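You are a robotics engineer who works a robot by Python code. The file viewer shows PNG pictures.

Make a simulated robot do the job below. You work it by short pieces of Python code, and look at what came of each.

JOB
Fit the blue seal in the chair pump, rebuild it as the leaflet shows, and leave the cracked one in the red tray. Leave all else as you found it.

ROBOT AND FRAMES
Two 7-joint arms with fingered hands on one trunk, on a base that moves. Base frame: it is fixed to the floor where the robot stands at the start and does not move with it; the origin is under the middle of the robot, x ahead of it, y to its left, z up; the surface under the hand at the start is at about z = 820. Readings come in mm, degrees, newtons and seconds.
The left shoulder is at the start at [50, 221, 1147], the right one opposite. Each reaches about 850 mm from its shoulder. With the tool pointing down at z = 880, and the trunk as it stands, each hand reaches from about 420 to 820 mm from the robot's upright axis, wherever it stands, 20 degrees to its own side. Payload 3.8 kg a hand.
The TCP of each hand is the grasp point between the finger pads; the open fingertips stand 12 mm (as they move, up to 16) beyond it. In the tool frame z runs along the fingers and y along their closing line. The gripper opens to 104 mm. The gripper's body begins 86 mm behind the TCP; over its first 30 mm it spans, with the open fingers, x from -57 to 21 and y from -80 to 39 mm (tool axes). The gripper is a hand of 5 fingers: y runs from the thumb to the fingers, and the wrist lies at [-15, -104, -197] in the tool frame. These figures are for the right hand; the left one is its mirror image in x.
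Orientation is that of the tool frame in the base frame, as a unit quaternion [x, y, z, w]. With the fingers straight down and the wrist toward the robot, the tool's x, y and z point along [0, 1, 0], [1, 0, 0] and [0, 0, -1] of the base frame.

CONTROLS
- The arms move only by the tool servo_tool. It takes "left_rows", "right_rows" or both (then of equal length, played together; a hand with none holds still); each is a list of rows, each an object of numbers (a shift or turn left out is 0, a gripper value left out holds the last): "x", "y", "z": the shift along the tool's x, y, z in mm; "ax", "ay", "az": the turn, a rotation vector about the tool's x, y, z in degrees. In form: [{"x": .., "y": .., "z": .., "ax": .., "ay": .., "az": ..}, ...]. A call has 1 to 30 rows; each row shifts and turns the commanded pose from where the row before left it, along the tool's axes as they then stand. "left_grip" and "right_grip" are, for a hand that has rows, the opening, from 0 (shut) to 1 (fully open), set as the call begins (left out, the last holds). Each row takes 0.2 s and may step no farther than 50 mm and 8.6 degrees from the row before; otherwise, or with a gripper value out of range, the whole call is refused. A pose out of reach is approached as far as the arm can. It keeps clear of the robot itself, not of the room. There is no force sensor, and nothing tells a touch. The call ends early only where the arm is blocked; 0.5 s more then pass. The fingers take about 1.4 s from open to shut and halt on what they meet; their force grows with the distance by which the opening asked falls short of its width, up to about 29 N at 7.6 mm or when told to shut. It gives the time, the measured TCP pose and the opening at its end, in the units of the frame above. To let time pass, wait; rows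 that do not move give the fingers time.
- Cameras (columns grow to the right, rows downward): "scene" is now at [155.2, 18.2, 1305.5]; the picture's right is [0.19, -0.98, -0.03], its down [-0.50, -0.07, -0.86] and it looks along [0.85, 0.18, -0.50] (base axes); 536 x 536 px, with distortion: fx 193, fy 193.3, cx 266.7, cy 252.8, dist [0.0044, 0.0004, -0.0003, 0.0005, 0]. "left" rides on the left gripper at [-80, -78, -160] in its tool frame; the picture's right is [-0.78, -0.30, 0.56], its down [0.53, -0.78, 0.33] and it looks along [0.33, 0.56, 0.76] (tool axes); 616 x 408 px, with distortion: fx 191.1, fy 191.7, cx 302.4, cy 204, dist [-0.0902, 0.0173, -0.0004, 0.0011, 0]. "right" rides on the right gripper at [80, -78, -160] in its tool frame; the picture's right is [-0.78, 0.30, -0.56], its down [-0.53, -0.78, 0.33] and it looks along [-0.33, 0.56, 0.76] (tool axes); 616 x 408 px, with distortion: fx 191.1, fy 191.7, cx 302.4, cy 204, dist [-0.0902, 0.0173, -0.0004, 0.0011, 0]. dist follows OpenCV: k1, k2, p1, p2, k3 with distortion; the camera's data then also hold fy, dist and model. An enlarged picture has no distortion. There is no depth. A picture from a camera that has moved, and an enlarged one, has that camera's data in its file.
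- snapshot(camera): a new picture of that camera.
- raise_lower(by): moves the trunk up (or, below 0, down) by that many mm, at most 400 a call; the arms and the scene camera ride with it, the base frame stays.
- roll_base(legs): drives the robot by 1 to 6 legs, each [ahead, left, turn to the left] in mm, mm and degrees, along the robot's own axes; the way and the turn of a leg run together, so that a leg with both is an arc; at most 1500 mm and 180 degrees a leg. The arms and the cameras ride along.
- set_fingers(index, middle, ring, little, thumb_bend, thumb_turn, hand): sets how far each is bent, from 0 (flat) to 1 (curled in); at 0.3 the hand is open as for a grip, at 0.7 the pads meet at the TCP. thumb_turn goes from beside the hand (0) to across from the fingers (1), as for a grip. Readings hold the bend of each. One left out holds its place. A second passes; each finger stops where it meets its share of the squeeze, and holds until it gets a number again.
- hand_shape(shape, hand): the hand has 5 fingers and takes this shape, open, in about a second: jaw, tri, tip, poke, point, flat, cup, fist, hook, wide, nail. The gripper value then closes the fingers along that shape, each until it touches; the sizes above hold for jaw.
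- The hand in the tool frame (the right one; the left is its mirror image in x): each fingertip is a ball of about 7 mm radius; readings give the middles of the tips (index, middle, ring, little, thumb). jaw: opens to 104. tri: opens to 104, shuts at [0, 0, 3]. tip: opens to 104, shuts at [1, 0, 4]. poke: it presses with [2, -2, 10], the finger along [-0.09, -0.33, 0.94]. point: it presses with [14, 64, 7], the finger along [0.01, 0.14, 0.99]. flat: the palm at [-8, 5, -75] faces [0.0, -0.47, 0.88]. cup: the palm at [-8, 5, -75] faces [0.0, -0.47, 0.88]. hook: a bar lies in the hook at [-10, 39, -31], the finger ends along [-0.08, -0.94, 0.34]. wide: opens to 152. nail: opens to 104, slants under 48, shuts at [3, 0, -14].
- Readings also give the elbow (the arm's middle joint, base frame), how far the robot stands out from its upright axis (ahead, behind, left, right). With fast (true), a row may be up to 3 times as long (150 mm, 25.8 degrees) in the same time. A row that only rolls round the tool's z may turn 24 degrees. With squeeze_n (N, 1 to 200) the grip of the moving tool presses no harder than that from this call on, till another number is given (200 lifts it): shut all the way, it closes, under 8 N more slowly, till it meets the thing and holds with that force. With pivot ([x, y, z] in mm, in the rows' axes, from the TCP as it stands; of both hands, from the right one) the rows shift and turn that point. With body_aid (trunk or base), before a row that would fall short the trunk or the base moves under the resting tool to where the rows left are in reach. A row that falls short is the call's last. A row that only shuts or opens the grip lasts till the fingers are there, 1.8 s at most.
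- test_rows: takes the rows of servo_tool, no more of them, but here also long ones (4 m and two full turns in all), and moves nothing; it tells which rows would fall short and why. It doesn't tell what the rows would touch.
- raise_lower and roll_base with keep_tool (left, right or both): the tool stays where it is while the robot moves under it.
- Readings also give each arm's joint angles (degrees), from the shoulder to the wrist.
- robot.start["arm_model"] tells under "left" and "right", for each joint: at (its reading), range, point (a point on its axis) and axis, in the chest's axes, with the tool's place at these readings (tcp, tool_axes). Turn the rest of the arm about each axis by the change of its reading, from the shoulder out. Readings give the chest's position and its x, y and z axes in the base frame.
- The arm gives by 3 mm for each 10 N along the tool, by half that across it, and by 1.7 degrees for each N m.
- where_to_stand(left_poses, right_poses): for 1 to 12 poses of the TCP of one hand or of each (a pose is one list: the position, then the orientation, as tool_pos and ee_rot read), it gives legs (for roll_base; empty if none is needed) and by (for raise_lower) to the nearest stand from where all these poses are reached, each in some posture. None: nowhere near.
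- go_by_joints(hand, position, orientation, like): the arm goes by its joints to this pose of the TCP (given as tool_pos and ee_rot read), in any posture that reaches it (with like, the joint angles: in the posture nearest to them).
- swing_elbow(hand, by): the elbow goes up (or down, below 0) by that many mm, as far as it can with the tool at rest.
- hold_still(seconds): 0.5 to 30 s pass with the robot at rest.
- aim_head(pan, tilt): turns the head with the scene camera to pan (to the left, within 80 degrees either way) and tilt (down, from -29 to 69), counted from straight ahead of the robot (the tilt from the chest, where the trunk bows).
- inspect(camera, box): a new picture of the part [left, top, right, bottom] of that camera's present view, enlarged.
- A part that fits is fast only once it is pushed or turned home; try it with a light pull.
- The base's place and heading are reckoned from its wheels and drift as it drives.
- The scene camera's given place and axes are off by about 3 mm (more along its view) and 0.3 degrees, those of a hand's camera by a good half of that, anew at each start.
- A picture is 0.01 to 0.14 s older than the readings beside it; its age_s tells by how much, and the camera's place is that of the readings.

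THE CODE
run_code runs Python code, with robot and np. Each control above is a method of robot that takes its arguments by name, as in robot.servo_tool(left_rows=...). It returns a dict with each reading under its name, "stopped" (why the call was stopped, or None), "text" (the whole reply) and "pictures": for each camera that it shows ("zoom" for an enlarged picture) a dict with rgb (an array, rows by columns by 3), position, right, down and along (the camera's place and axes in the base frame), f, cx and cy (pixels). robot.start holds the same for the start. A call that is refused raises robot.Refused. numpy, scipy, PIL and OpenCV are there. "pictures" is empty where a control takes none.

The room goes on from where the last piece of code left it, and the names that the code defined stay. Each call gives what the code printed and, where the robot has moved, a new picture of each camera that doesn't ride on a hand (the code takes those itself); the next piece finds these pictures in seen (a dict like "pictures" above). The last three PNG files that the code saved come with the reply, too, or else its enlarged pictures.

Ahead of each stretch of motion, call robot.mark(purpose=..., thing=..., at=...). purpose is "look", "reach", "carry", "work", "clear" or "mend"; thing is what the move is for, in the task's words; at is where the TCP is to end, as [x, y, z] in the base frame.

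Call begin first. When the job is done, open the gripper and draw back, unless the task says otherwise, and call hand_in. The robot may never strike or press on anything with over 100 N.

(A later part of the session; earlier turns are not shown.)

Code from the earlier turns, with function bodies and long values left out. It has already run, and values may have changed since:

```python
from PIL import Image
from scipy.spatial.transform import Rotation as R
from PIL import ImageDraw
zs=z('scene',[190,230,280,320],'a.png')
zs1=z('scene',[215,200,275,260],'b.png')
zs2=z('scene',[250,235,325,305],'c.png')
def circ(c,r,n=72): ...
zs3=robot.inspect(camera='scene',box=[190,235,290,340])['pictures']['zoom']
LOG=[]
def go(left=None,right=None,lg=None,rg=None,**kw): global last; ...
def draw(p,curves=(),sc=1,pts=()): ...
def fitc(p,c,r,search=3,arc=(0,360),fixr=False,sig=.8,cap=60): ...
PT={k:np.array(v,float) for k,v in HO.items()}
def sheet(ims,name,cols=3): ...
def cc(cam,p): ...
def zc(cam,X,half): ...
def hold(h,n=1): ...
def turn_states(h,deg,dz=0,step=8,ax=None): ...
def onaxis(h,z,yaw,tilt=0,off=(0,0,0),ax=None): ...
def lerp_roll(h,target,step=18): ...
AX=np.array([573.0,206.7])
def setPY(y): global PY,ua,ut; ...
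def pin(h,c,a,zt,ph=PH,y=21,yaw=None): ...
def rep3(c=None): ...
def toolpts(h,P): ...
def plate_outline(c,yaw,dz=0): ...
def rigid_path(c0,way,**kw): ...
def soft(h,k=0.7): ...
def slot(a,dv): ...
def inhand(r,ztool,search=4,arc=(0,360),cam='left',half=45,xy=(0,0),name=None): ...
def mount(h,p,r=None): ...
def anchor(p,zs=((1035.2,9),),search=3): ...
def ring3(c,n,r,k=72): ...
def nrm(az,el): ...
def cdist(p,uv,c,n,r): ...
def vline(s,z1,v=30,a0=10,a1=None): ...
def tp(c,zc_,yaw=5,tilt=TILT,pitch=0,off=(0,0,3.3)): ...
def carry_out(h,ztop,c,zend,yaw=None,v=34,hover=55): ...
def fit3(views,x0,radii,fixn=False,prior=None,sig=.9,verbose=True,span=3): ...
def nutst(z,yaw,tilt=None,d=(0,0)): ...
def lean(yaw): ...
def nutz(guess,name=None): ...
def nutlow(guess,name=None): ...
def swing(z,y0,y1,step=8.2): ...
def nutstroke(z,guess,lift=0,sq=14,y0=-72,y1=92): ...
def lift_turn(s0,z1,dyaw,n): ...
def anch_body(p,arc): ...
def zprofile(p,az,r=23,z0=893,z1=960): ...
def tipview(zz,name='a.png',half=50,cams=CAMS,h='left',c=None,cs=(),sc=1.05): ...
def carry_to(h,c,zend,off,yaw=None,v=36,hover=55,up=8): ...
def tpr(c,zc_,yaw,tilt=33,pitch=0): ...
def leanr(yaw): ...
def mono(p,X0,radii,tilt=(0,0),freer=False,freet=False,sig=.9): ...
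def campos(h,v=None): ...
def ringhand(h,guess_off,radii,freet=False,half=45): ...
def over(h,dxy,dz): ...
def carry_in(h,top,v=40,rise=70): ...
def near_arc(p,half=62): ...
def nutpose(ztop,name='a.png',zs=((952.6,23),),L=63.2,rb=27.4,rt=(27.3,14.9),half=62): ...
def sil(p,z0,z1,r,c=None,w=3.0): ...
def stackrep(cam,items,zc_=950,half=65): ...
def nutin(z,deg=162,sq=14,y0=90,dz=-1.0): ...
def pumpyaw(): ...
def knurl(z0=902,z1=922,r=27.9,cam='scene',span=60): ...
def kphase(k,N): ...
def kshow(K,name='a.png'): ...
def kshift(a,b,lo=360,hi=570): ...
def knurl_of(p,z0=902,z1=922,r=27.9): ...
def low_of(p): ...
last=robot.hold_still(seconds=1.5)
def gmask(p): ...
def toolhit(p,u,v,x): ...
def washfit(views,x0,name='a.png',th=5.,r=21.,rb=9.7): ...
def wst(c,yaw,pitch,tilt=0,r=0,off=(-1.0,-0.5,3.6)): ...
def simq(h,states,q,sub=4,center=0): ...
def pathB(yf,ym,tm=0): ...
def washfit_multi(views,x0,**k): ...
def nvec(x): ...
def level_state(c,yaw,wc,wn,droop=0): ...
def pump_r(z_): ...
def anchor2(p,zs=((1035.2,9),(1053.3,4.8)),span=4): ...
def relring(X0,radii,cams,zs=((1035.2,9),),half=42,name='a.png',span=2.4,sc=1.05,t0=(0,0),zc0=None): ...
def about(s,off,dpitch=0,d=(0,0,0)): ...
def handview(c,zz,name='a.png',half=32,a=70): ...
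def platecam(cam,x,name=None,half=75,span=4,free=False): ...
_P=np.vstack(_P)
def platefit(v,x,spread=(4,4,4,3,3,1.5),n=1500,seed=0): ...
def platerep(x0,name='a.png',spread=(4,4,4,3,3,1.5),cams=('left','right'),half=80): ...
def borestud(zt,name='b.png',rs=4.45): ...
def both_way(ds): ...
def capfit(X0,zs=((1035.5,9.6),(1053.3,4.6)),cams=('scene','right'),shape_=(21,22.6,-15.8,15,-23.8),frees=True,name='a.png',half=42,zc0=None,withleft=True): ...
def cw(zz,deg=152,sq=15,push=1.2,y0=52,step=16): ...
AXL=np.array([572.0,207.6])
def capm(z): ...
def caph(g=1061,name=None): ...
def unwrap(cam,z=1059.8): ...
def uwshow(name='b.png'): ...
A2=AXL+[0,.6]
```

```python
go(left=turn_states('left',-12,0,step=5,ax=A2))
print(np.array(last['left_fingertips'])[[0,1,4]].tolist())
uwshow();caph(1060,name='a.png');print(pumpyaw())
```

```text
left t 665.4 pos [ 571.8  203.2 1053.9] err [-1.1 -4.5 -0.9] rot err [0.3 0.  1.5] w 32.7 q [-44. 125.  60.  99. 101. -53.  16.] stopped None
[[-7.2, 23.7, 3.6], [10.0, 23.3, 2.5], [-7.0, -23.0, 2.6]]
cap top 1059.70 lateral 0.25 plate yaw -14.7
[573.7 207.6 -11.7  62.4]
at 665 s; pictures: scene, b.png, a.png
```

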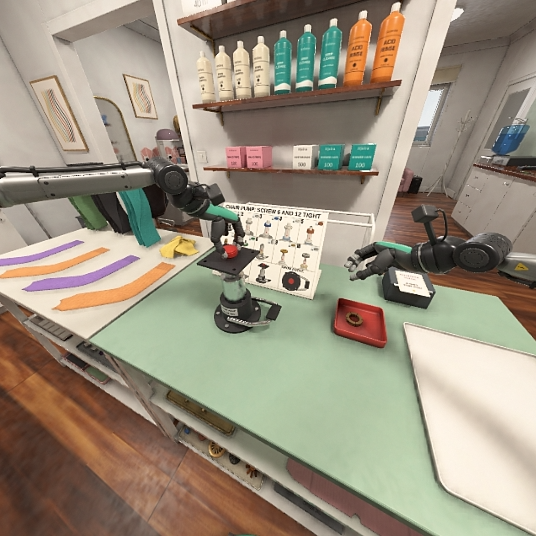

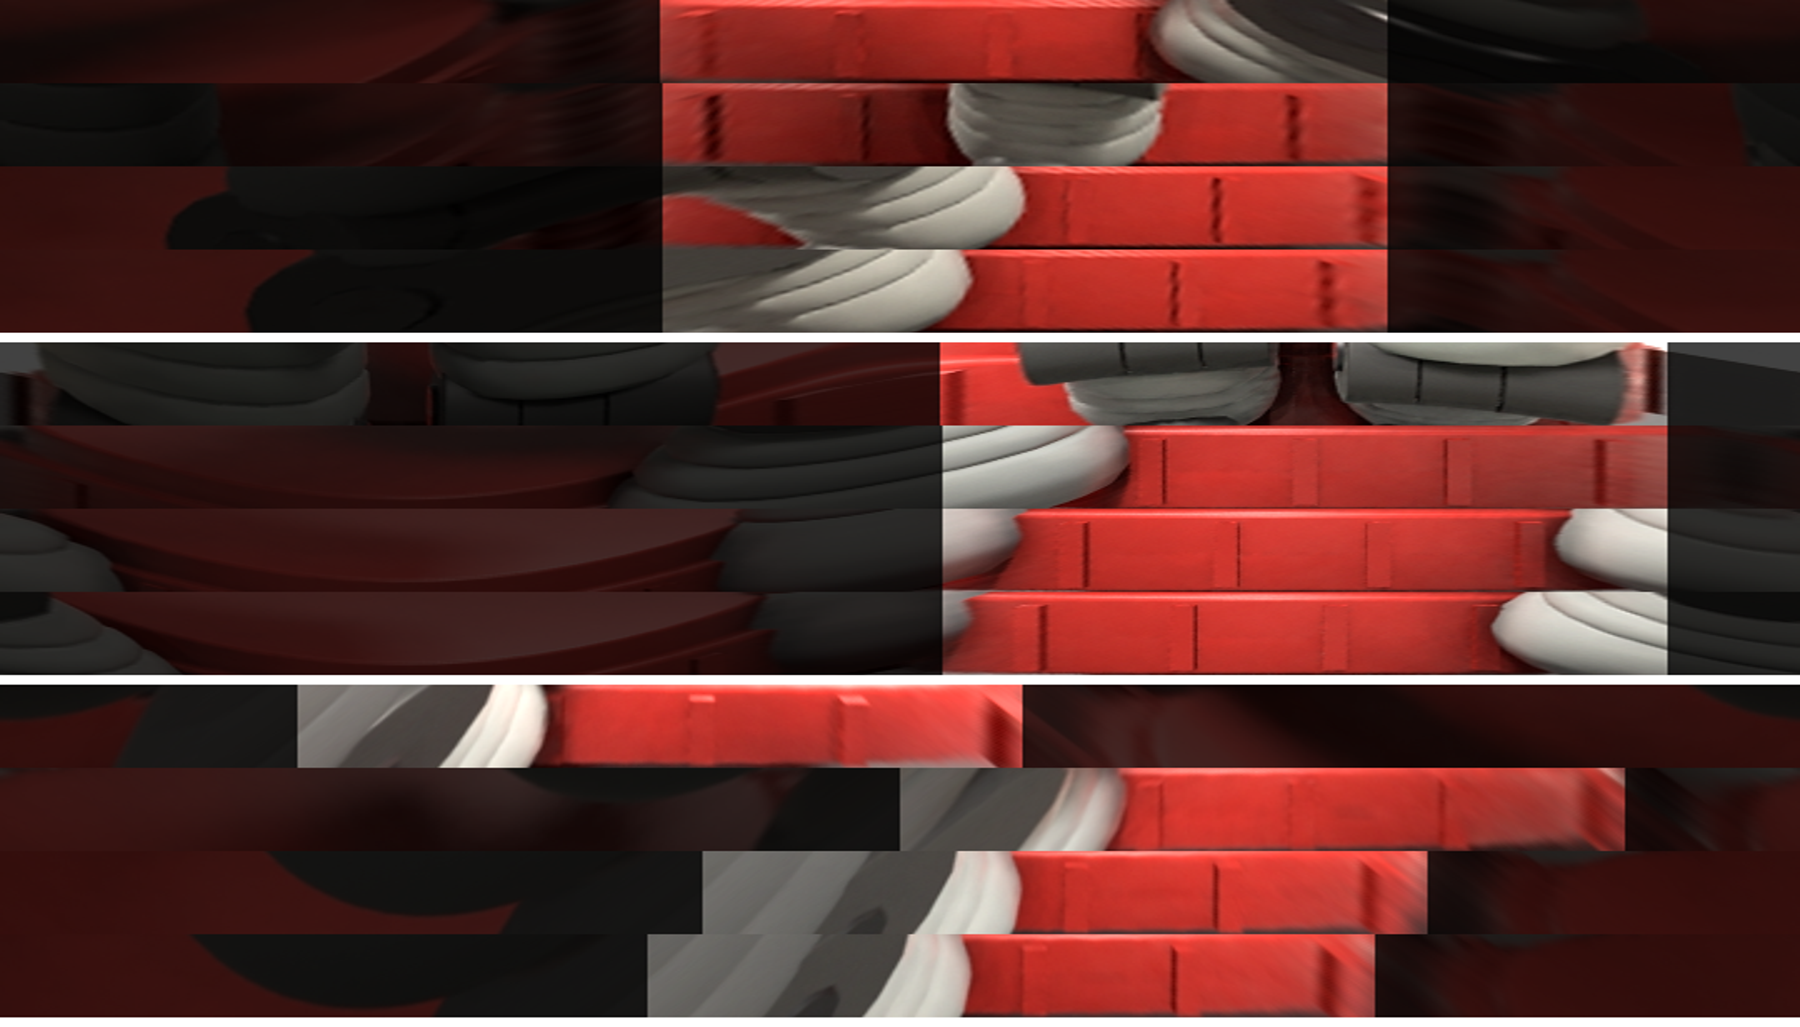

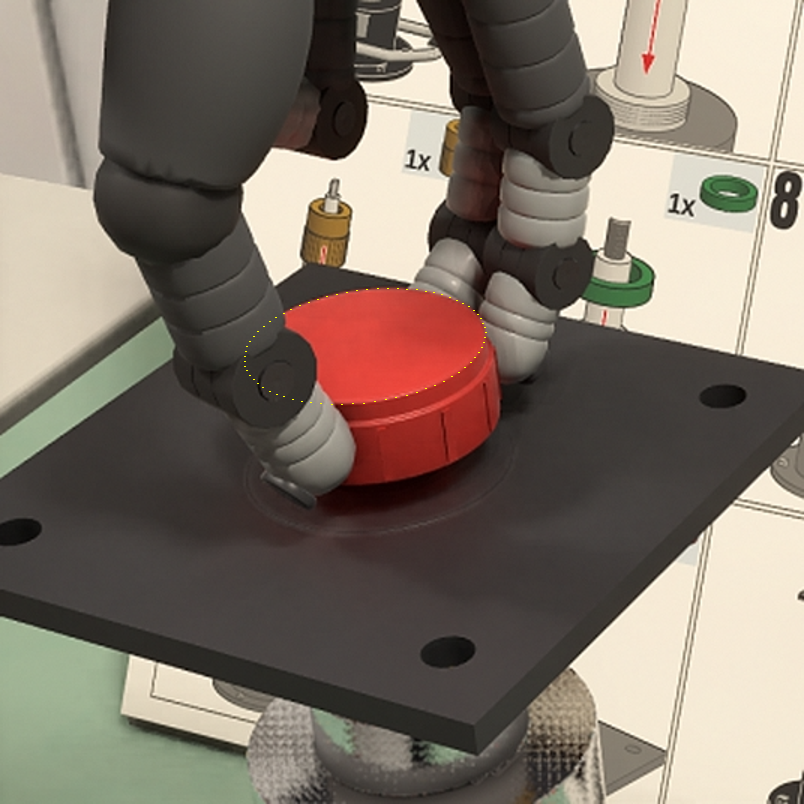

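```python
go(left=turn_states('left',-20,0,step=5,ax=A2),lg=0,squeeze_n=29)
print(np.array(last['left_fingertips'])[[0,1,4]].tolist())
uwshow();caph(1060,name='a.png');print(pumpyaw())
```

```text
left t 666.9 pos [ 565.   199.2 1054.8] err [-7.7 -8.3  0. ] rot err [-0.   0.1  0.1] w 28.1 q [-51. 125.  66.  92. 117. -56. -16.] stopped None
[[-8.7, 13.9, 0.7], [8.1, 25.5, 3.6], [-5.7, -18.0, 0.1]]
cap top 1059.77 lateral 0.22 plate yaw -16.6
[574.8 209.8 -14.1  62.4]
at 667 s; pictures: scene, b.png, a.png
```

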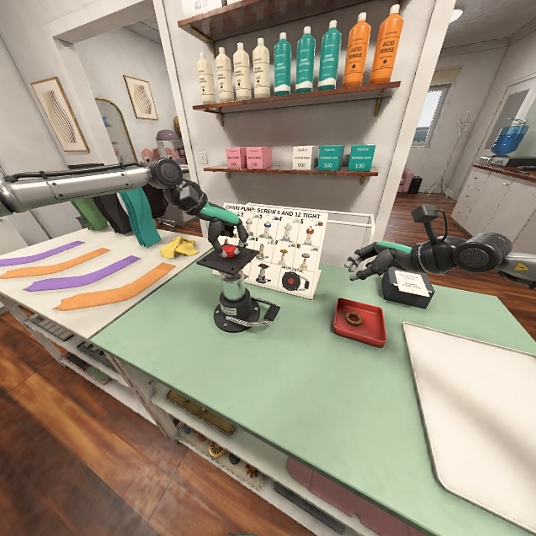

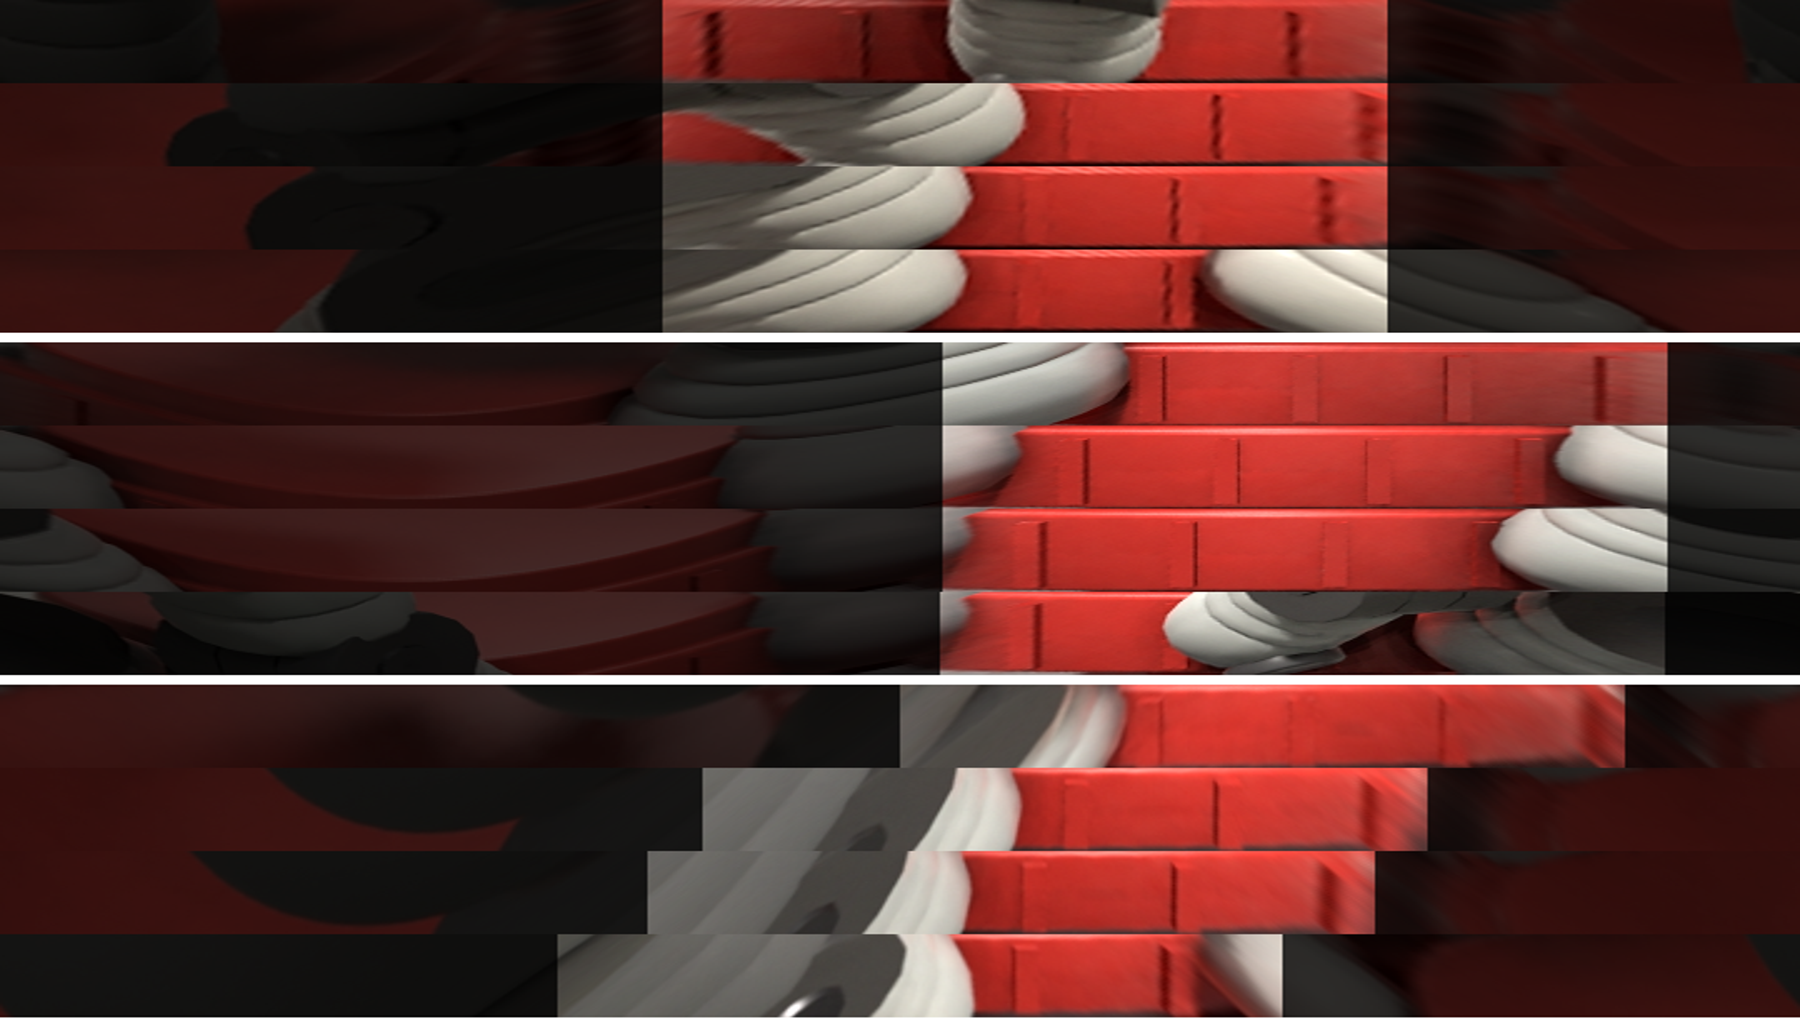

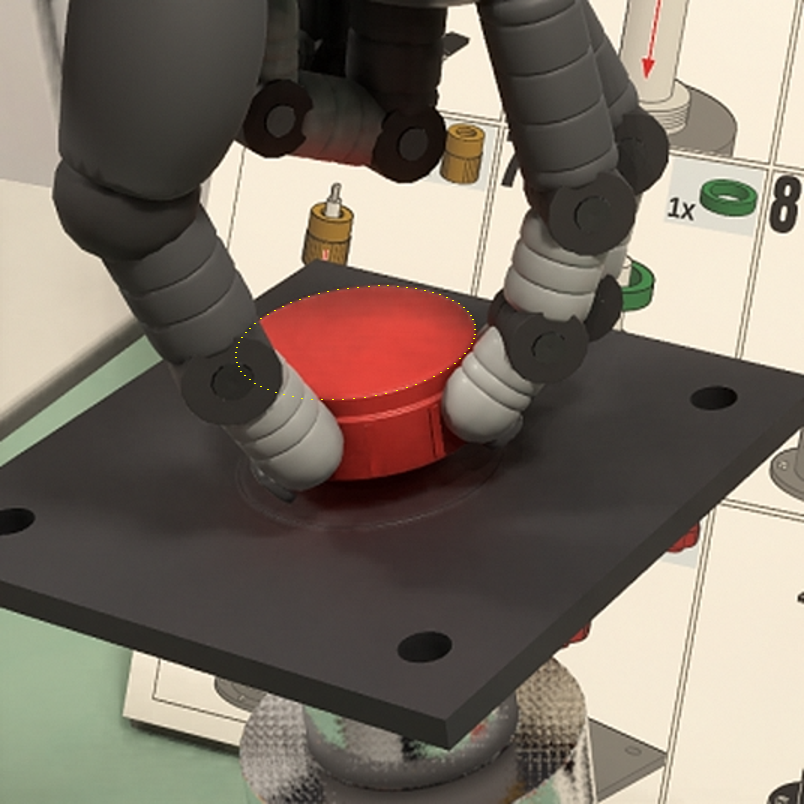

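```python
import glob
sheet([draw(q_,[],1.0) for q_ in (zs,zs1,zs2,zs3)],'a.png',3)
print(PT.keys())
```

```text
dict_keys(['A', 'B', 'C', 'D', 'l0', 'l1', 'l2', 'l3', 'l4', 'l5', 'l6', 'l7', 'l8', 'l9', 'l10', 'l11', 'l12', 'l13', 'l14', 'l15'])
at 667 s; pictures: a.png
```

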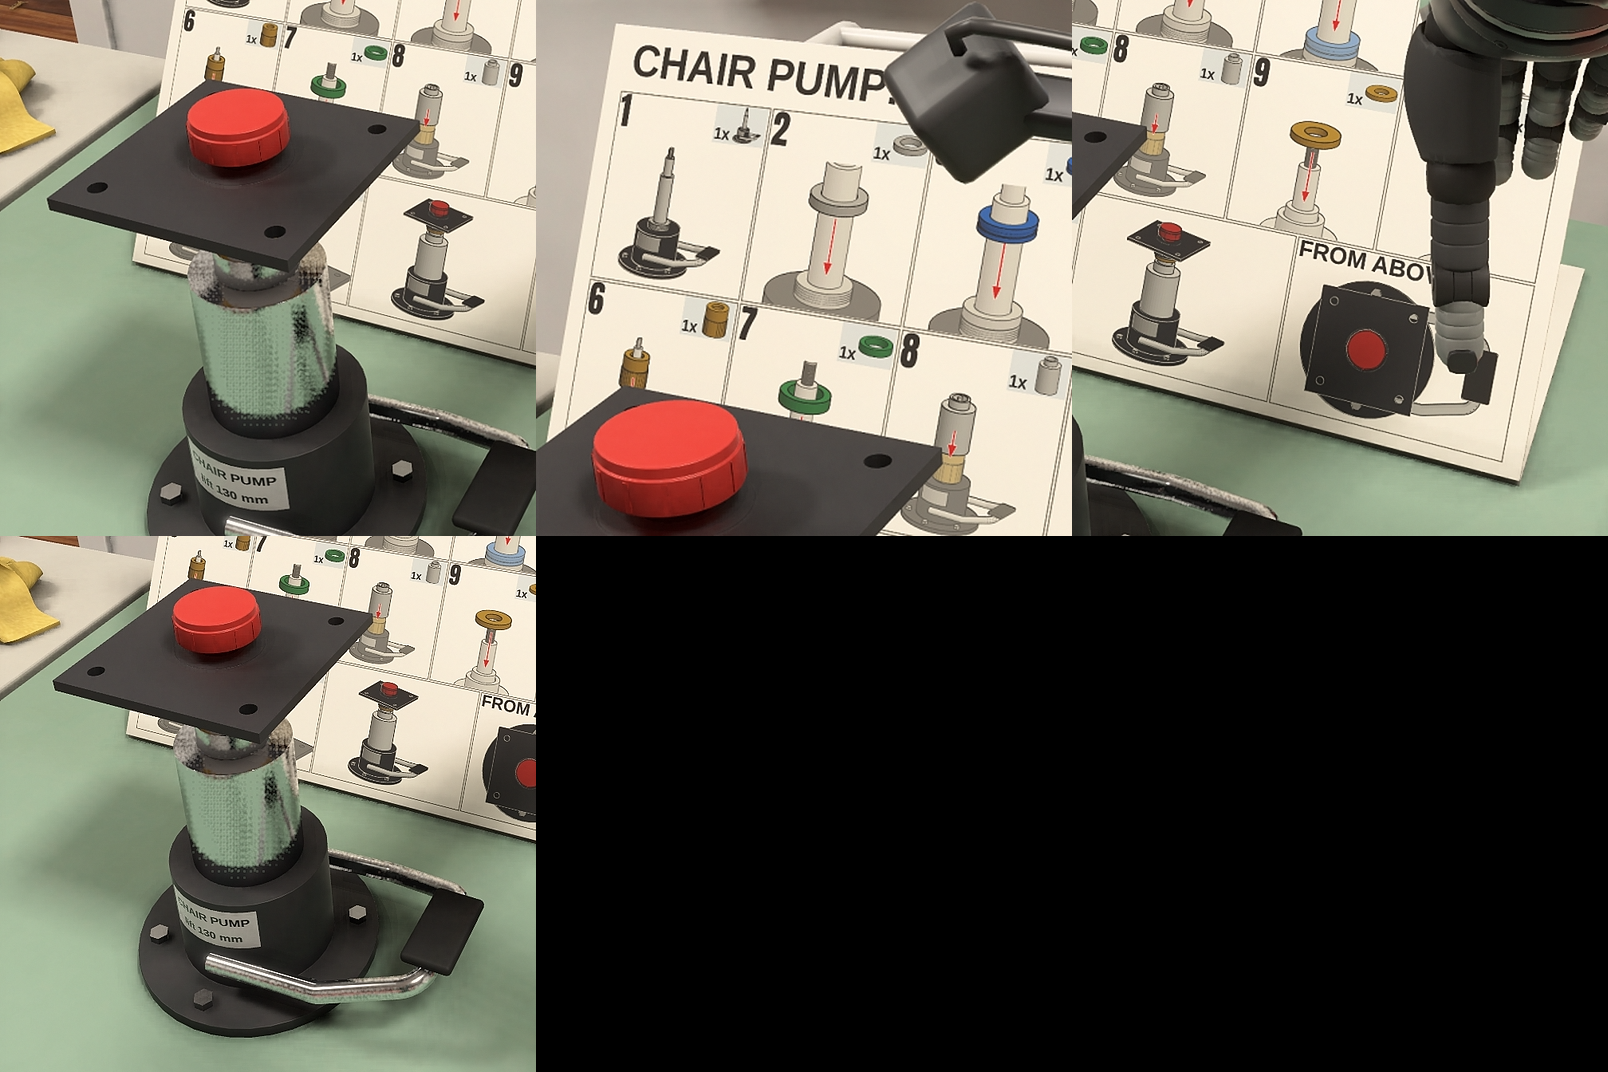

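```python
def caph2(v,c0,g=1059.7):
    x=np.array([*c0,1035.6,0,0,0.]);z_,im=platefit(v,x,(6,6,.01,.01,.01,6))
    v=dict(v);v['position']=v['position']-(z_[:3]-x[:3])
    c,r,s=fitc(v,[*c0,g],20.9,search=4,fixr=True)
    o_=v['position'];w=c-o_;t=((c0-o_[:2])@w[:2])/(w[:2]@w[:2]);X=o_+t*w
    print('plate',z_.round(2),'cap top %.2f lateral %.2f plate yaw %.1f'%(X[2],np.linalg.norm(X[:2]-c0),z_[5]-12.9))
    return draw(v,[circ(c,20.9),x[:3]+_P@R.from_rotvec(np.radians(z_[3:])).as_matrix().T],1.05)
ims=[caph2(cc('scene',zs),np.array([575.,205.2])),caph2(cc('scene',zs3),np.array([575.,205.2]))]
ims.append(caph2(zc('scene',[*AX,1000],110),np.array([574.,208.5])))
sheet(ims,'a.png',3)
```

```text
plate [ 574.4  204.9 1035.6    0.1    0.     0. ] cap top 1059.63 lateral 0.06 plate yaw -12.9
plate [ 574.5  205.  1035.6    0.1    0.1    0.1] cap top 1059.64 lateral 0.04 plate yaw -12.8
plate [ 573.8  209.3 1034.8    0.1    0.1   -3.6] cap top 1059.73 lateral 0.65 plate yaw -16.5
at 667 s; pictures: a.png
```

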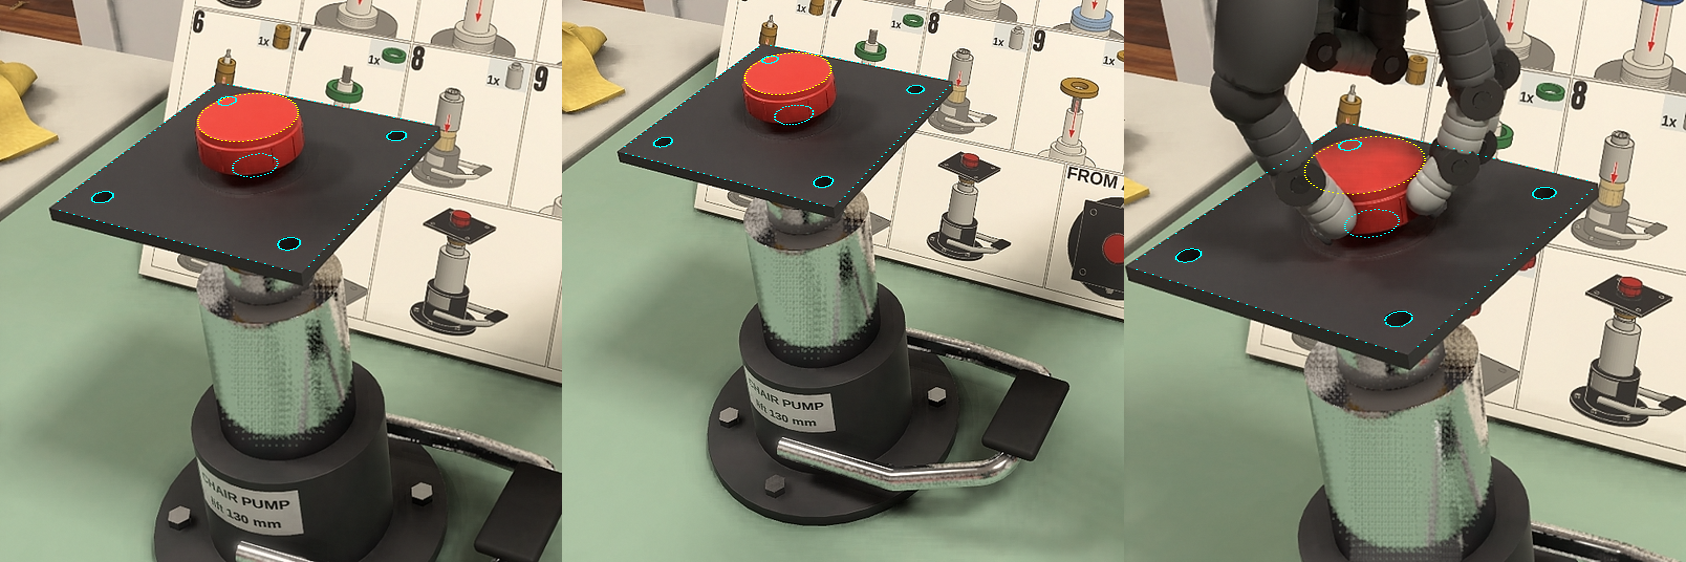

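```python
def yawof(q):
    T=R.from_quat(q).as_matrix();return np.degrees(np.arctan2(T[1,1],T[0,1]))
for l in LOG[:12]:
    print(l['t'],l['left_tool_pos'],round(yawof(l['left_ee_rot']),1),l['left_gripper_width'],np.array(l['left_fingertips'])[[0,1,4]].tolist())
print()
for l in LOG:
    p=np.array(l['left_tool_pos'])
    if np.linalg.norm(p[:2]-AX)<25 and 890<p[2]<990 and l['t']>100: print(l['t'],p,round(yawof(l['left_ee_rot']),1),l['left_gripper_width'],np.array(l['left_fingertips'])[[0,1,4]].tolist())
```

```text
4.7 [568.7, 203.6, 1106.2] -100.1 74.3 [[-7.6, 42.5, 3.5], [9.0, 44.6, 4.9], [-0.3, -44.7, 3.4]]
6.0 [573.1, 205.0, 1054.2] -96.2 74.3 [[-7.6, 42.5, 3.5], [9.0, 44.6, 4.9], [-0.3, -44.7, 3.4]]
8.5 [572.9, 204.7, 1054.1] -96.3 30.6 [[-9.1, 21.7, 4.5], [9.7, 24.0, 3.6], [-1.0, -26.3, 2.4]]
11.1 [577.9, 202.1, 1054.2] -0.0 29.3 [[-10.4, 21.4, 4.3], [8.9, 23.0, 2.7], [-2.0, -27.0, 3.4]]
14.4 [576.6, 206.6, 1055.6] 125.3 28.5 [[-10.3, 20.2, 3.6], [7.7, 22.9, 4.0], [-2.2, -26.9, 3.3]]
18.9 [572.5, 208.0, 1056.4] -96.1 63.2 [[-9.1, 38.9, 4.5], [8.7, 39.0, 3.9], [-0.2, -40.9, 2.4]]
19.6 [576.0, 205.0, 1055.6] -96.0 54.6 [[-8.9, 33.9, 3.4], [9.8, 34.9, 4.3], [-0.7, -33.8, 3.9]]
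21.3 [575.8, 204.7, 1055.5] -95.8 34.2 [[-9.2, 23.7, 3.9], [8.6, 25.4, 4.1], [-0.7, -25.9, 2.9]]
24.9 [576.1, 206.2, 1057.5] 115.9 31.4 [[-9.2, 21.7, 4.5], [8.6, 24.0, 3.8], [0.7, -27.4, 3.0]]
29.1 [578.6, 207.5, 1059.1] -96.2 61.8 [[-9.3, 37.6, 4.1], [8.3, 37.4, 3.4], [0.4, -37.4, 3.2]]
31.0 [577.0, 204.2, 1057.8] -96.1 35.9 [[-9.5, 24.9, 3.9], [9.6, 23.4, 3.8], [-0.3, -25.9, 3.5]]
34.4 [574.9, 205.1, 1060.2] 111.9 34.3 [[-10.2, 24.0, 4.1], [9.6, 23.4, 3.8], [0.8, -27.3, 3.2]]

190.5 [572.9 208.3 973.3] 5.2 61.4 [[0.2, 36.5, 3.3], [9.3, -4.3, -46.2], [-0.2, -38.2, 2.4]]
191.1 [571.1 208.3 970.7] 5.2 61.4 [[0.2, 36.5, 3.3], [9.3, -4.3, -46.2], [-0.2, -38.2, 2.4]]
193.0 [573.  209.6 970.4] 5.2 36.8 [[-0.5, 27.1, 4.4], [8.2, -2.7, -51.4], [0.3, -24.6, 3.3]]
194.1 [572.5 207.1 984.9] 5.0 38.2 [[-0.3, 26.3, 3.5], [8.8, -3.1, -55.6], [-0.1, -26.8, 3.2]]
207.8 [575.2 207.8 949.1] -71.5 73.5 [[-9.3, 45.4, 3.7], [9.2, 45.2, 3.6], [0.1, -45.3, 2.1]]
209.5 [574.7 208.  949.3] -71.4 43.0 [[-8.8, 29.8, 3.1], [9.2, 31.2, 4.1], [-0.3, -30.7, 2.7]]
210.6 [573.1 207.4 950.9] -52.3 41.4 [[-9.1, 30.6, 3.3], [9.4, 31.8, 3.9], [1.7, -30.1, 3.5]]
214.7 [571.9 206.7 950.1] 90.1 40.3 [[-9.1, 30.2, 3.6], [7.2, 30.5, 4.1], [-1.1, -31.4, 2.9]]
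220.7 [574.3 208.2 948.8] -71.7 69.8 [[-8.0, 41.1, 4.4], [8.5, 41.5, 4.0], [0.0, -43.0, 2.9]]
222.2 [574.5 207.8 949. ] -71.6 48.2 [[-9.4, 31.9, 3.7], [9.0, 32.4, 3.5], [0.1, -32.0, 2.8]]
226.8 [573.6 205.9 949.8] 92.4 45.7 [[-9.8, 29.4, 4.0], [9.0, 30.0, 4.0], [-1.1, -31.9, 2.7]]
232.7 [573.  208.9 951.2] -71.4 70.1 [[-7.6, 41.0, 4.0], [8.7, 41.2, 4.6], [-0.4, -42.6, 3.4]]
234.6 [573.1 208.6 951. ] -71.3 48.9 [[-9.0, 32.8, 4.0], [9.4, 33.4, 4.7], [-0.1, -29.6, 3.0]]
239.2 [572.6 205.  952.8] 92.1 46.5 [[-9.2, 32.5, 4.2], [8.8, 32.7, 3.9], [-0.1, -31.1, 3.5]]
245.1 [573.  207.3 949.2] -71.9 70.6 [[-7.6, 40.9, 3.6], [9.1, 41.6, 4.2], [-0.1, -41.7, 3.4]]
247.0 [572.2 206.9 949.6] -71.8 46.9 [[-9.0, 29.6, 3.6], [8.7, 32.3, 3.7], [1.0, -31.1, 2.8]]
251.6 [573.1 207.5 952. ] 91.6 44.9 [[-9.5, 29.5, 4.2], [8.1, 31.1, 4.1], [0.6, -32.0, 2.4]]
257.7 [572.5 209.2 947.9] -71.8 72.5 [[-8.2, 41.3, 5.2], [9.3, 41.6, 4.2], [0.7, -41.9, 2.4]]
259.8 [572.6 209.1 947.8] -71.8 47.1 [[-9.6, 31.6, 3.9], [9.3, 32.8, 4.6], [-0.3, -30.4, 3.0]]
264.4 [574.4 204.9 950.3] 92.1 46.5 [[-6.6, 30.6, 4.2], [9.8, 32.4, 2.8], [1.3, -30.3, 3.0]]
270.4 [574.6 208.4 955.2] -71.5 67.9 [[-8.3, 40.6, 4.0], [9.5, 40.8, 4.0], [-0.7, -41.6, 3.2]]
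271.1 [575.1 206.2 953.6] -71.5 53.4 [[-8.9, 33.1, 4.8], [9.3, 33.3, 4.3], [0.1, -34.7, 2.8]]
275.7 [572.6 207.5 955.9] 92.4 46.3 [[-8.7, 30.1, 3.9], [8.5, 29.5, 4.2], [1.1, -33.7, 3.1]]
281.6 [573.3 208.2 956.1] -71.4 69.3 [[-9.8, 40.9, 3.7], [8.6, 41.2, 4.0], [-0.4, -42.5, 3.1]]
282.3 [574.2 206.7 955.3] -71.3 55.2 [[-9.5, 32.8, 4.3], [7.9, 34.4, 4.0], [0.1, -36.4, 3.1]]
286.9 [574.  206.8 957.5] 92.4 45.8 [[-8.5, 29.3, 3.9], [8.8, 29.9, 4.2], [-0.7, -33.1, 3.0]]
299.9 [572.2 207.7 947.5] 5.6 63.7 [[-0.3, 38.1, 3.8], [9.5, -4.2, -46.8], [0.4, -39.3, 3.3]]
300.6 [572.7 208.9 951.6] 5.5 51.3 [[0.4, 32.4, 3.9], [9.5, -4.2, -46.8], [0.6, -32.7, 3.4]]
301.7 [573.1 209.1 951.1] 5.5 40.5 [[-1.3, 25.7, 3.7], [9.0, -3.7, -51.9], [0.0, -28.0, 4.0]]
312.2 [574.9 209.4 936.6] 5.5 58.3 [[0.4, 36.5, 3.6], [8.8, -3.6, -47.0], [0.0, -37.5, 2.7]]
313.5 [573.5 208.7 934.1] 5.5 40.7 [[0.5, 27.2, 4.1], [9.4, -3.5, -48.7], [0.5, -27.9, 2.8]]
363.6 [575.2 209.6 932.7] 5.4 38.4 [[0.8, 25.6, 4.2], [8.9, -1.9, -59.5], [-0.3, -29.4, 2.6]]
365.3 [574.5 209.2 931.8] 5.4 61.0 [[0.1, 37.2, 3.8], [8.9, -4.1, -46.5], [-0.5, -37.4, 3.1]]
377.6 [576.8 208.7 950.8] 5.4 38.3 [[-0.5, 25.2, 3.4], [8.6, -2.8, -60.1], [-0.2, -29.9, 3.2]]
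379.6 [575.1 211.3 949. ] 5.3 59.9 [[0.1, 37.5, 4.7], [8.7, -3.7, -47.6], [-0.1, -38.3, 3.2]]
393.7 [572.3 208.7 986.9] 88.1 46.2 [[-9.0, 29.9, 4.1], [9.9, 29.4, 4.0], [-0.1, -32.4, 3.4]]
395.5 [570.9 207.7 954.4] 88.2 46.1 [[-9.0, 29.5, 4.4], [9.9, 29.4, 4.0], [-0.1, -32.4, 3.4]]
400.3 [576.6 206.7 953.6] -71.9 46.2 [[-8.7, 30.1, 4.7], [9.9, 29.4, 4.0], [0.8, -33.0, 2.6]]
406.2 [569.1 206.4 950.3] 90.1 68.0 [[-7.7, 40.8, 4.2], [9.3, 40.6, 4.5], [0.2, -43.9, 2.7]]
407.4 [571.4 206.9 952.6] 90.0 48.6 [[-9.2, 30.9, 3.7], [9.6, 30.8, 4.4], [0.2, -34.1, 2.6]]
412.1 [576.4 207.1 950.4] -71.8 46.4 [[-8.9, 30.4, 4.4], [9.4, 29.8, 3.8], [1.0, -32.9, 2.6]]
417.9 [573.1 207.8 949.9] 90.2 69.8 [[-8.5, 42.1, 3.6], [8.5, 41.9, 3.7], [-0.5, -43.4, 3.3]]
419.0 [572.4 208.6 950.5] 89.9 50.4 [[-9.6, 31.0, 4.2], [8.6, 30.0, 4.4], [0.4, -36.3, 3.1]]
423.6 [575.5 205.8 950.5] -71.9 46.1 [[-8.8, 29.4, 3.5], [8.6, 30.8, 3.8], [0.2, -32.4, 3.0]]
429.6 [571.5 205.7 947.8] 90.3 68.1 [[-8.1, 40.7, 4.6], [7.3, 40.7, 3.8], [0.0, -43.4, 2.9]]
430.7 [571.9 208.4 950.2] 90.2 50.7 [[-9.0, 30.9, 4.0], [7.9, 30.8, 4.9], [-0.6, -35.1, 3.5]]
435.4 [575.5 205.2 949.1] -71.9 46.2 [[-9.1, 30.1, 4.2], [10.4, 29.5, 3.7], [1.4, -33.3, 3.6]]
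441.3 [570.7 206.9 948.1] 90.4 70.5 [[-9.0, 41.2, 4.2], [8.6, 42.0, 3.7], [-0.1, -43.7, 2.8]]
443.2 [572.7 207.  949.6] 90.4 47.0 [[-8.6, 30.0, 4.2], [9.2, 30.0, 4.2], [-0.6, -32.2, 3.2]]
447.8 [576.8 203.8 948.7] -71.6 46.4 [[-9.3, 29.2, 4.0], [9.9, 28.2, 2.9], [-0.7, -34.0, 3.5]]
453.7 [572.6 205.5 948.6] 90.4 69.4 [[-8.9, 41.0, 4.3], [8.1, 42.6, 2.9], [0.5, -42.0, 2.6]]
455.6 [570.7 207.2 947.6] 90.4 47.0 [[-8.6, 29.7, 4.7], [9.1, 30.8, 3.7], [0.1, -33.1, 3.2]]
460.4 [575.8 205.9 946.4] -71.8 45.9 [[-8.6, 29.7, 4.7], [10.0, 29.1, 4.4], [0.1, -33.1, 3.2]]
466.2 [571.1 205.2 945.5] 90.3 69.7 [[-9.5, 40.8, 5.0], [9.0, 42.3, 4.3], [0.0, -41.4, 3.3]]
467.3 [570.8 207.6 947.1] 90.3 51.8 [[-9.7, 33.2, 3.9], [8.4, 31.6, 4.1], [-0.3, -35.2, 3.1]]
470.2 [574.8 209.  946.9] -7.5 40.7 [[-9.2, 29.0, 4.1], [9.8, 29.5, 4.0], [-0.9, -32.3, 3.2]]
470.8 [575.  209.  946.8] -13.5 40.7 [[-9.2, 29.0, 4.1], [10.1, 28.8, 3.5], [-0.9, -32.3, 3.2]]
471.4 [575.3 208.9 946.8] -19.4 40.5 [[-9.2, 29.0, 4.1], [10.1, 28.8, 3.5], [-0.9, -32.3, 3.2]]
472.1 [575.2 209.2 946.3] -25.3 40.4 [[-8.5, 28.5, 4.6], [9.6, 28.0, 3.6], [-0.9, -32.3, 3.2]]
472.6 [575.6 209.  946.2] -31.3 40.2 [[-8.5, 28.5, 4.6], [9.6, 28.0, 3.6], [-0.9, -32.3, 3.2]]
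473.4 [576.3 207.  945.6] -36.8 40.2 [[-7.2, 29.6, 3.7], [9.6, 28.0, 3.6], [-2.9, -33.3, 3.3]]
474.0 [577.6 208.1 946.5] -44.5 39.4 [[-7.2, 29.6, 3.7], [9.4, 28.4, 4.2], [-0.3, -32.3, 3.1]]
475.7 [575.4 206.7 945.8] -45.8 70.9 [[-9.4, 41.5, 3.6], [9.1, 43.4, 4.3], [-0.4, -44.6, 3.8]]
493.2 [576.7 208.8 981.2] 0.3 33.4 [[-9.0, 22.2, 3.8], [8.0, 21.5, 4.0], [-0.3, -27.9, 3.1]]
495.3 [577.3 209.3 981.3] 0.3 57.2 [[-9.3, 34.4, 4.3], [7.8, 34.7, 4.4], [0.3, -37.6, 2.7]]
at 667 s; pictures: none, as the robot has not moved
```

```python
fs=sorted(glob.glob('pics/*'));print(len(fs),fs[:5],fs[-5:])
im=Image.open(fs[-1]);print(im.info)
print([ (l['t'],np.round(l['left_tool_pos']).tolist(),np.round(l['right_tool_pos']).tolist()) for l in LOG if 60<l['t']<190])
```

```text
3426 ['pics/000_left.json', 'pics/000_left.png', 'pics/000_right.json', 'pics/000_right.png', 'pics/000_scene.json'] ['pics/996_zoom.png', 'pics/997_scene.json', 'pics/997_scene.png', 'pics/999_right.json', 'pics/999_right.png']
{}
[(60.2, [576.0, 207.0, 1059.0], [590.0, -109.0, 1012.0]), (63.6, [575.0, 206.0, 1065.0], [590.0, -111.0, 1011.0]), (67.7, [635.0, 454.0, 842.0], [591.0, -110.0, 1011.0]), (68.3, [635.0, 454.0, 838.0], [590.0, -109.0, 1012.0]), (70.6, [634.0, 454.0, 836.0], [590.0, -110.0, 1011.0]), (73.7, [574.0, 206.0, 1083.0], [590.0, -110.0, 1012.0]), (76.0, [573.0, 203.0, 1028.0], [590.0, -110.0, 1011.0]), (76.7, [575.0, 202.0, 1027.0], [590.0, -110.0, 1011.0]), (78.0, [574.0, 203.0, 1028.0], [590.0, -110.0, 1012.0]), (79.9, [575.0, 202.0, 1080.0], [590.0, -110.0, 1011.0]), (83.4, [576.0, 201.0, 1080.0], [590.0, -110.0, 1011.0]), (84.9, [574.0, 205.0, 1024.0], [590.0, -110.0, 1011.0]), (86.8, [573.0, 206.0, 1026.0], [590.0, -110.0, 1012.0]), (87.9, [574.0, 206.0, 1031.0], [591.0, -110.0, 1011.0]),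 (89.0, [584.0, 204.0, 1050.0], [594.0, -110.0, 1009.0]), (91.0, [576.0, 204.0, 1047.0], [590.0, -110.0, 1011.0]), (102.4, [587.0, 244.0, 1112.0], [575.0, 164.0, 1112.0]), (107.4, [588.0, 224.0, 1088.0], [575.0, 164.0, 1112.0]), (108.8, [587.0, 224.0, 1089.0], [579.0, 181.0, 1090.0]), (110.1, [586.0, 220.0, 1092.0], [580.0, 188.0, 1089.0]), (111.7, [586.0, 222.0, 1099.0], [581.0, 189.0, 1098.0]), (113.3, [589.0, 239.0, 1101.0], [576.0, 169.0, 1096.0]), (114.8, [587.0, 227.0, 1096.0], [580.0, 179.0, 1094.0]), (115.9, [585.0, 230.0, 1103.0], [576.0, 187.0, 1101.0]), (120.1, [581.0, 228.0, 1144.0], [573.0, 189.0, 1145.0]), (121.9, [586.0, 308.0, 1050.0], [564.0, 106.0, 1050.0]), (125.4, [582.0, 280.0, 1036.0], [565.0, 132.0, 1037.0]), (126.9, [579.0, 249.0, 1037.0], [569.0, 166.0, 1037.0]), (129.6, [579.0, 249.0, 1038.0], [569.0, 167.0, 1036.0]), (130.9, [580.0, 248.0, 1053.0], [568.0, 166.0, 1050.0]), (134.6, [430.0, 279.0, 860.0], [412.0, 198.0, 858.0]), (136.1, [431.0, 279.0, 859.0], [412.0, 199.0, 858.0]), (137.8, [431.0, 280.0, 841.0], [412.0, 196.0, 842.0]), (139.4, [434.0, 300.0, 843.0], [408.0, 174.0, 843.0]), (144.3, [575.0, 207.0, 1044.0], [592.0, -109.0, 1010.0]), (145.4, [572.0, 207.0, 1018.0], [592.0, -110.0, 1010.0]), (147.5, [573.0, 207.0, 1017.0], [592.0, -110.0, 1010.0]), (148.6, [573.0, 206.0, 1026.0], [592.0, -110.0, 1009.0]), (151.8, [416.0, 85.0, 832.0], [592.0, -110.0, 1010.0]), (152.2, [416.0, 85.0, 831.0], [592.0, -110.0, 1011.0]), (153.9, [415.0, 85.0, 831.0], [592.0, -110.0, 1011.0]), (157.0, [574.0, 206.0, 1030.0], [592.0, -110.0, 1010.0]), (158.1, [573.0, 207.0, 1010.0], [592.0, -110.0, 1010.0]), (160.2, [574.0, 207.0, 1011.0], [592.0, -110.0, 1010.0]), (161.3, [574.0, 206.0, 1025.0], [592.0, -110.0, 1010.0]), (162.8, [574.0, 206.0, 1026.0], [592.0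, -110.0, 1010.0]), (164.1, [572.0, 206.0, 1008.0], [592.0, -110.0, 1009.0]), (166.0, [574.0, 206.0, 1008.0], [592.0, -110.0, 1010.0]), (167.1, [574.0, 208.0, 1020.0], [593.0, -109.0, 1010.0]), (170.5, [636.0, 460.0, 856.0], [592.0, -109.0, 1010.0]), (174.8, [574.0, 206.0, 993.0], [592.0, -110.0, 1010.0]), (176.5, [572.0, 206.0, 992.0], [592.0, -110.0, 1010.0]), (177.8, [574.0, 208.0, 1017.0], [592.0, -110.0, 1009.0]), (182.8, [662.0, 378.0, 920.0], [592.0, -110.0, 1010.0]), (183.4, [662.0, 374.0, 917.0], [592.0, -110.0, 1010.0]), (185.1, [661.0, 377.0, 918.0], [592.0, -110.0, 1010.0]), (187.6, [588.0, 295.0, 1036.0], [591.0, -110.0, 1009.0])]
at 667 s; pictures: none, as the robot has not moved
```

```python
import json,re
zf=sorted(glob.glob('pics/*_zoom.png'),key=lambda f:int(re.findall(r'(\d+)_',f)[0]))
print(len(zf));print(open(zf[0].replace('.png','.json')).read())
def num(f): return int(re.findall(r'(\d+)_',f)[0])
sel=[f for f in zf if 60<num(f)<330]
print([num(f) for f in sel])
tiles=[]
for f in sel[:60]:
    im=Image.open(f).convert('RGB').resize((196,150));ImageDraw.Draw(im).text((2,2),str(num(f)),fill=(255,255,0));tiles.append(np.array(im))
while len(tiles)%10: tiles.append(tiles[0]*0)
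Image.fromarray(np.vstack([np.hstack(tiles[i:i+10]) for i in range(0,len(tiles),10)])).save('a.png')
```

```text
752
{"position": [155.2, 18.2, 1305.5], "right": [0.1927, -0.9809, -0.0273], "down": [-0.4986, -0.0739, -0.8637], "along": [0.8452, 0.18, -0.5033], "f": 862.8, "cx": 253.2, "cy": 280.3, "age_s": 0.103}
[61, 62, 64, 65, 67, 68, 69, 71, 72, 73, 75, 76, 77, 79, 80, 81, 83, 84, 86, 87, 88, 90, 91, 92, 94, 95, 96, 98, 99, 100, 102, 103, 105, 106, 107, 109, 110, 111, 113, 114, 115, 117, 118, 119, 121, 122, 124, 126, 128, 130, 132, 134, 136, 141, 143, 145, 149, 151, 153, 156, 160, 162, 164, 168, 170, 172, 178, 180, 182, 188, 190, 192, 198, 200, 202, 205, 210, 212, 214, 216, 222, 224, 226, 228, 231, 233, 237, 239, 241, 243, 247, 249, 255, 257, 259, 261, 265, 267, 269, 274, 276, 278, 282, 284, 286, 288, 290, 296, 298, 300, 302, 304, 308, 310, 312, 314, 316, 320, 322, 324, 327, 329]
at 667 s; pictures: a.png
```

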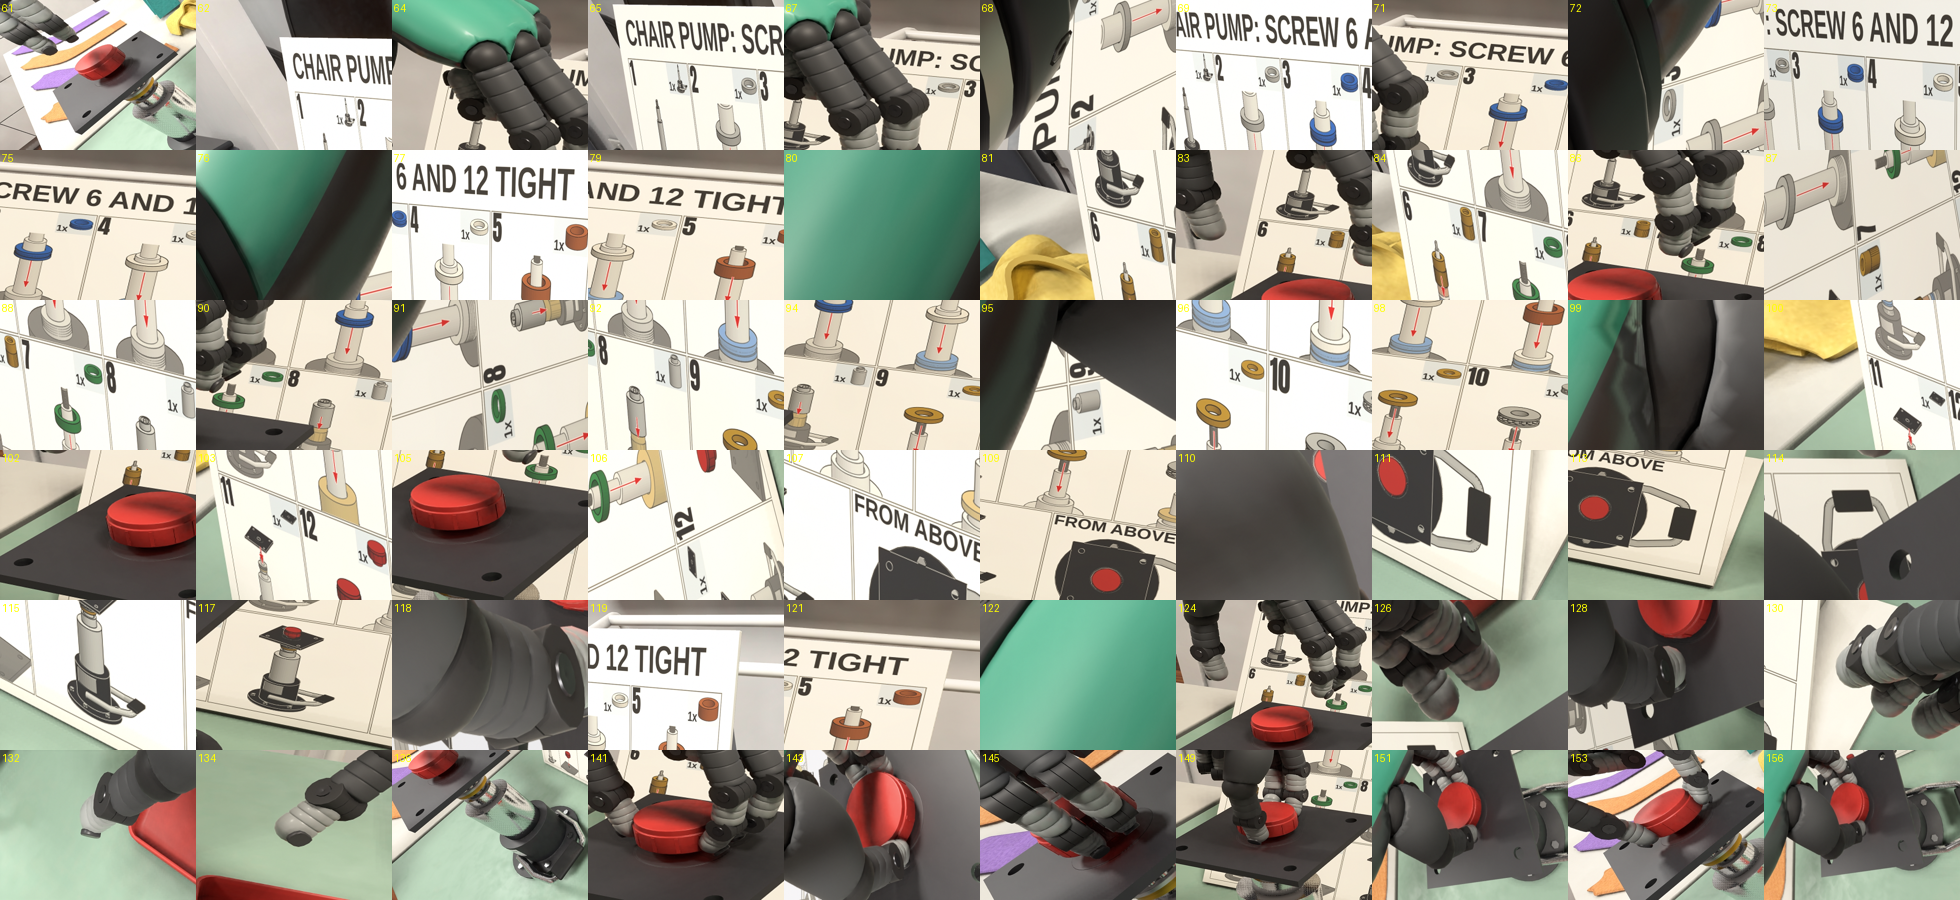

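```python
sel=[f for f in zf if 156<num(f)<420]
tiles=[]
for f in sel[:100]:
    im=Image.open(f).convert('RGB').resize((196,150));ImageDraw.Draw(im).text((2,2),str(num(f)),fill=(255,255,0));tiles.append(np.array(im))
while len(tiles)%10: tiles.append(tiles[0]*0)
Image.fromarray(np.vstack([np.hstack(tiles[i:i+10]) for i in range(0,len(tiles),10)])).save('a.png')
```

```text
at 667 s; pictures: a.png
```

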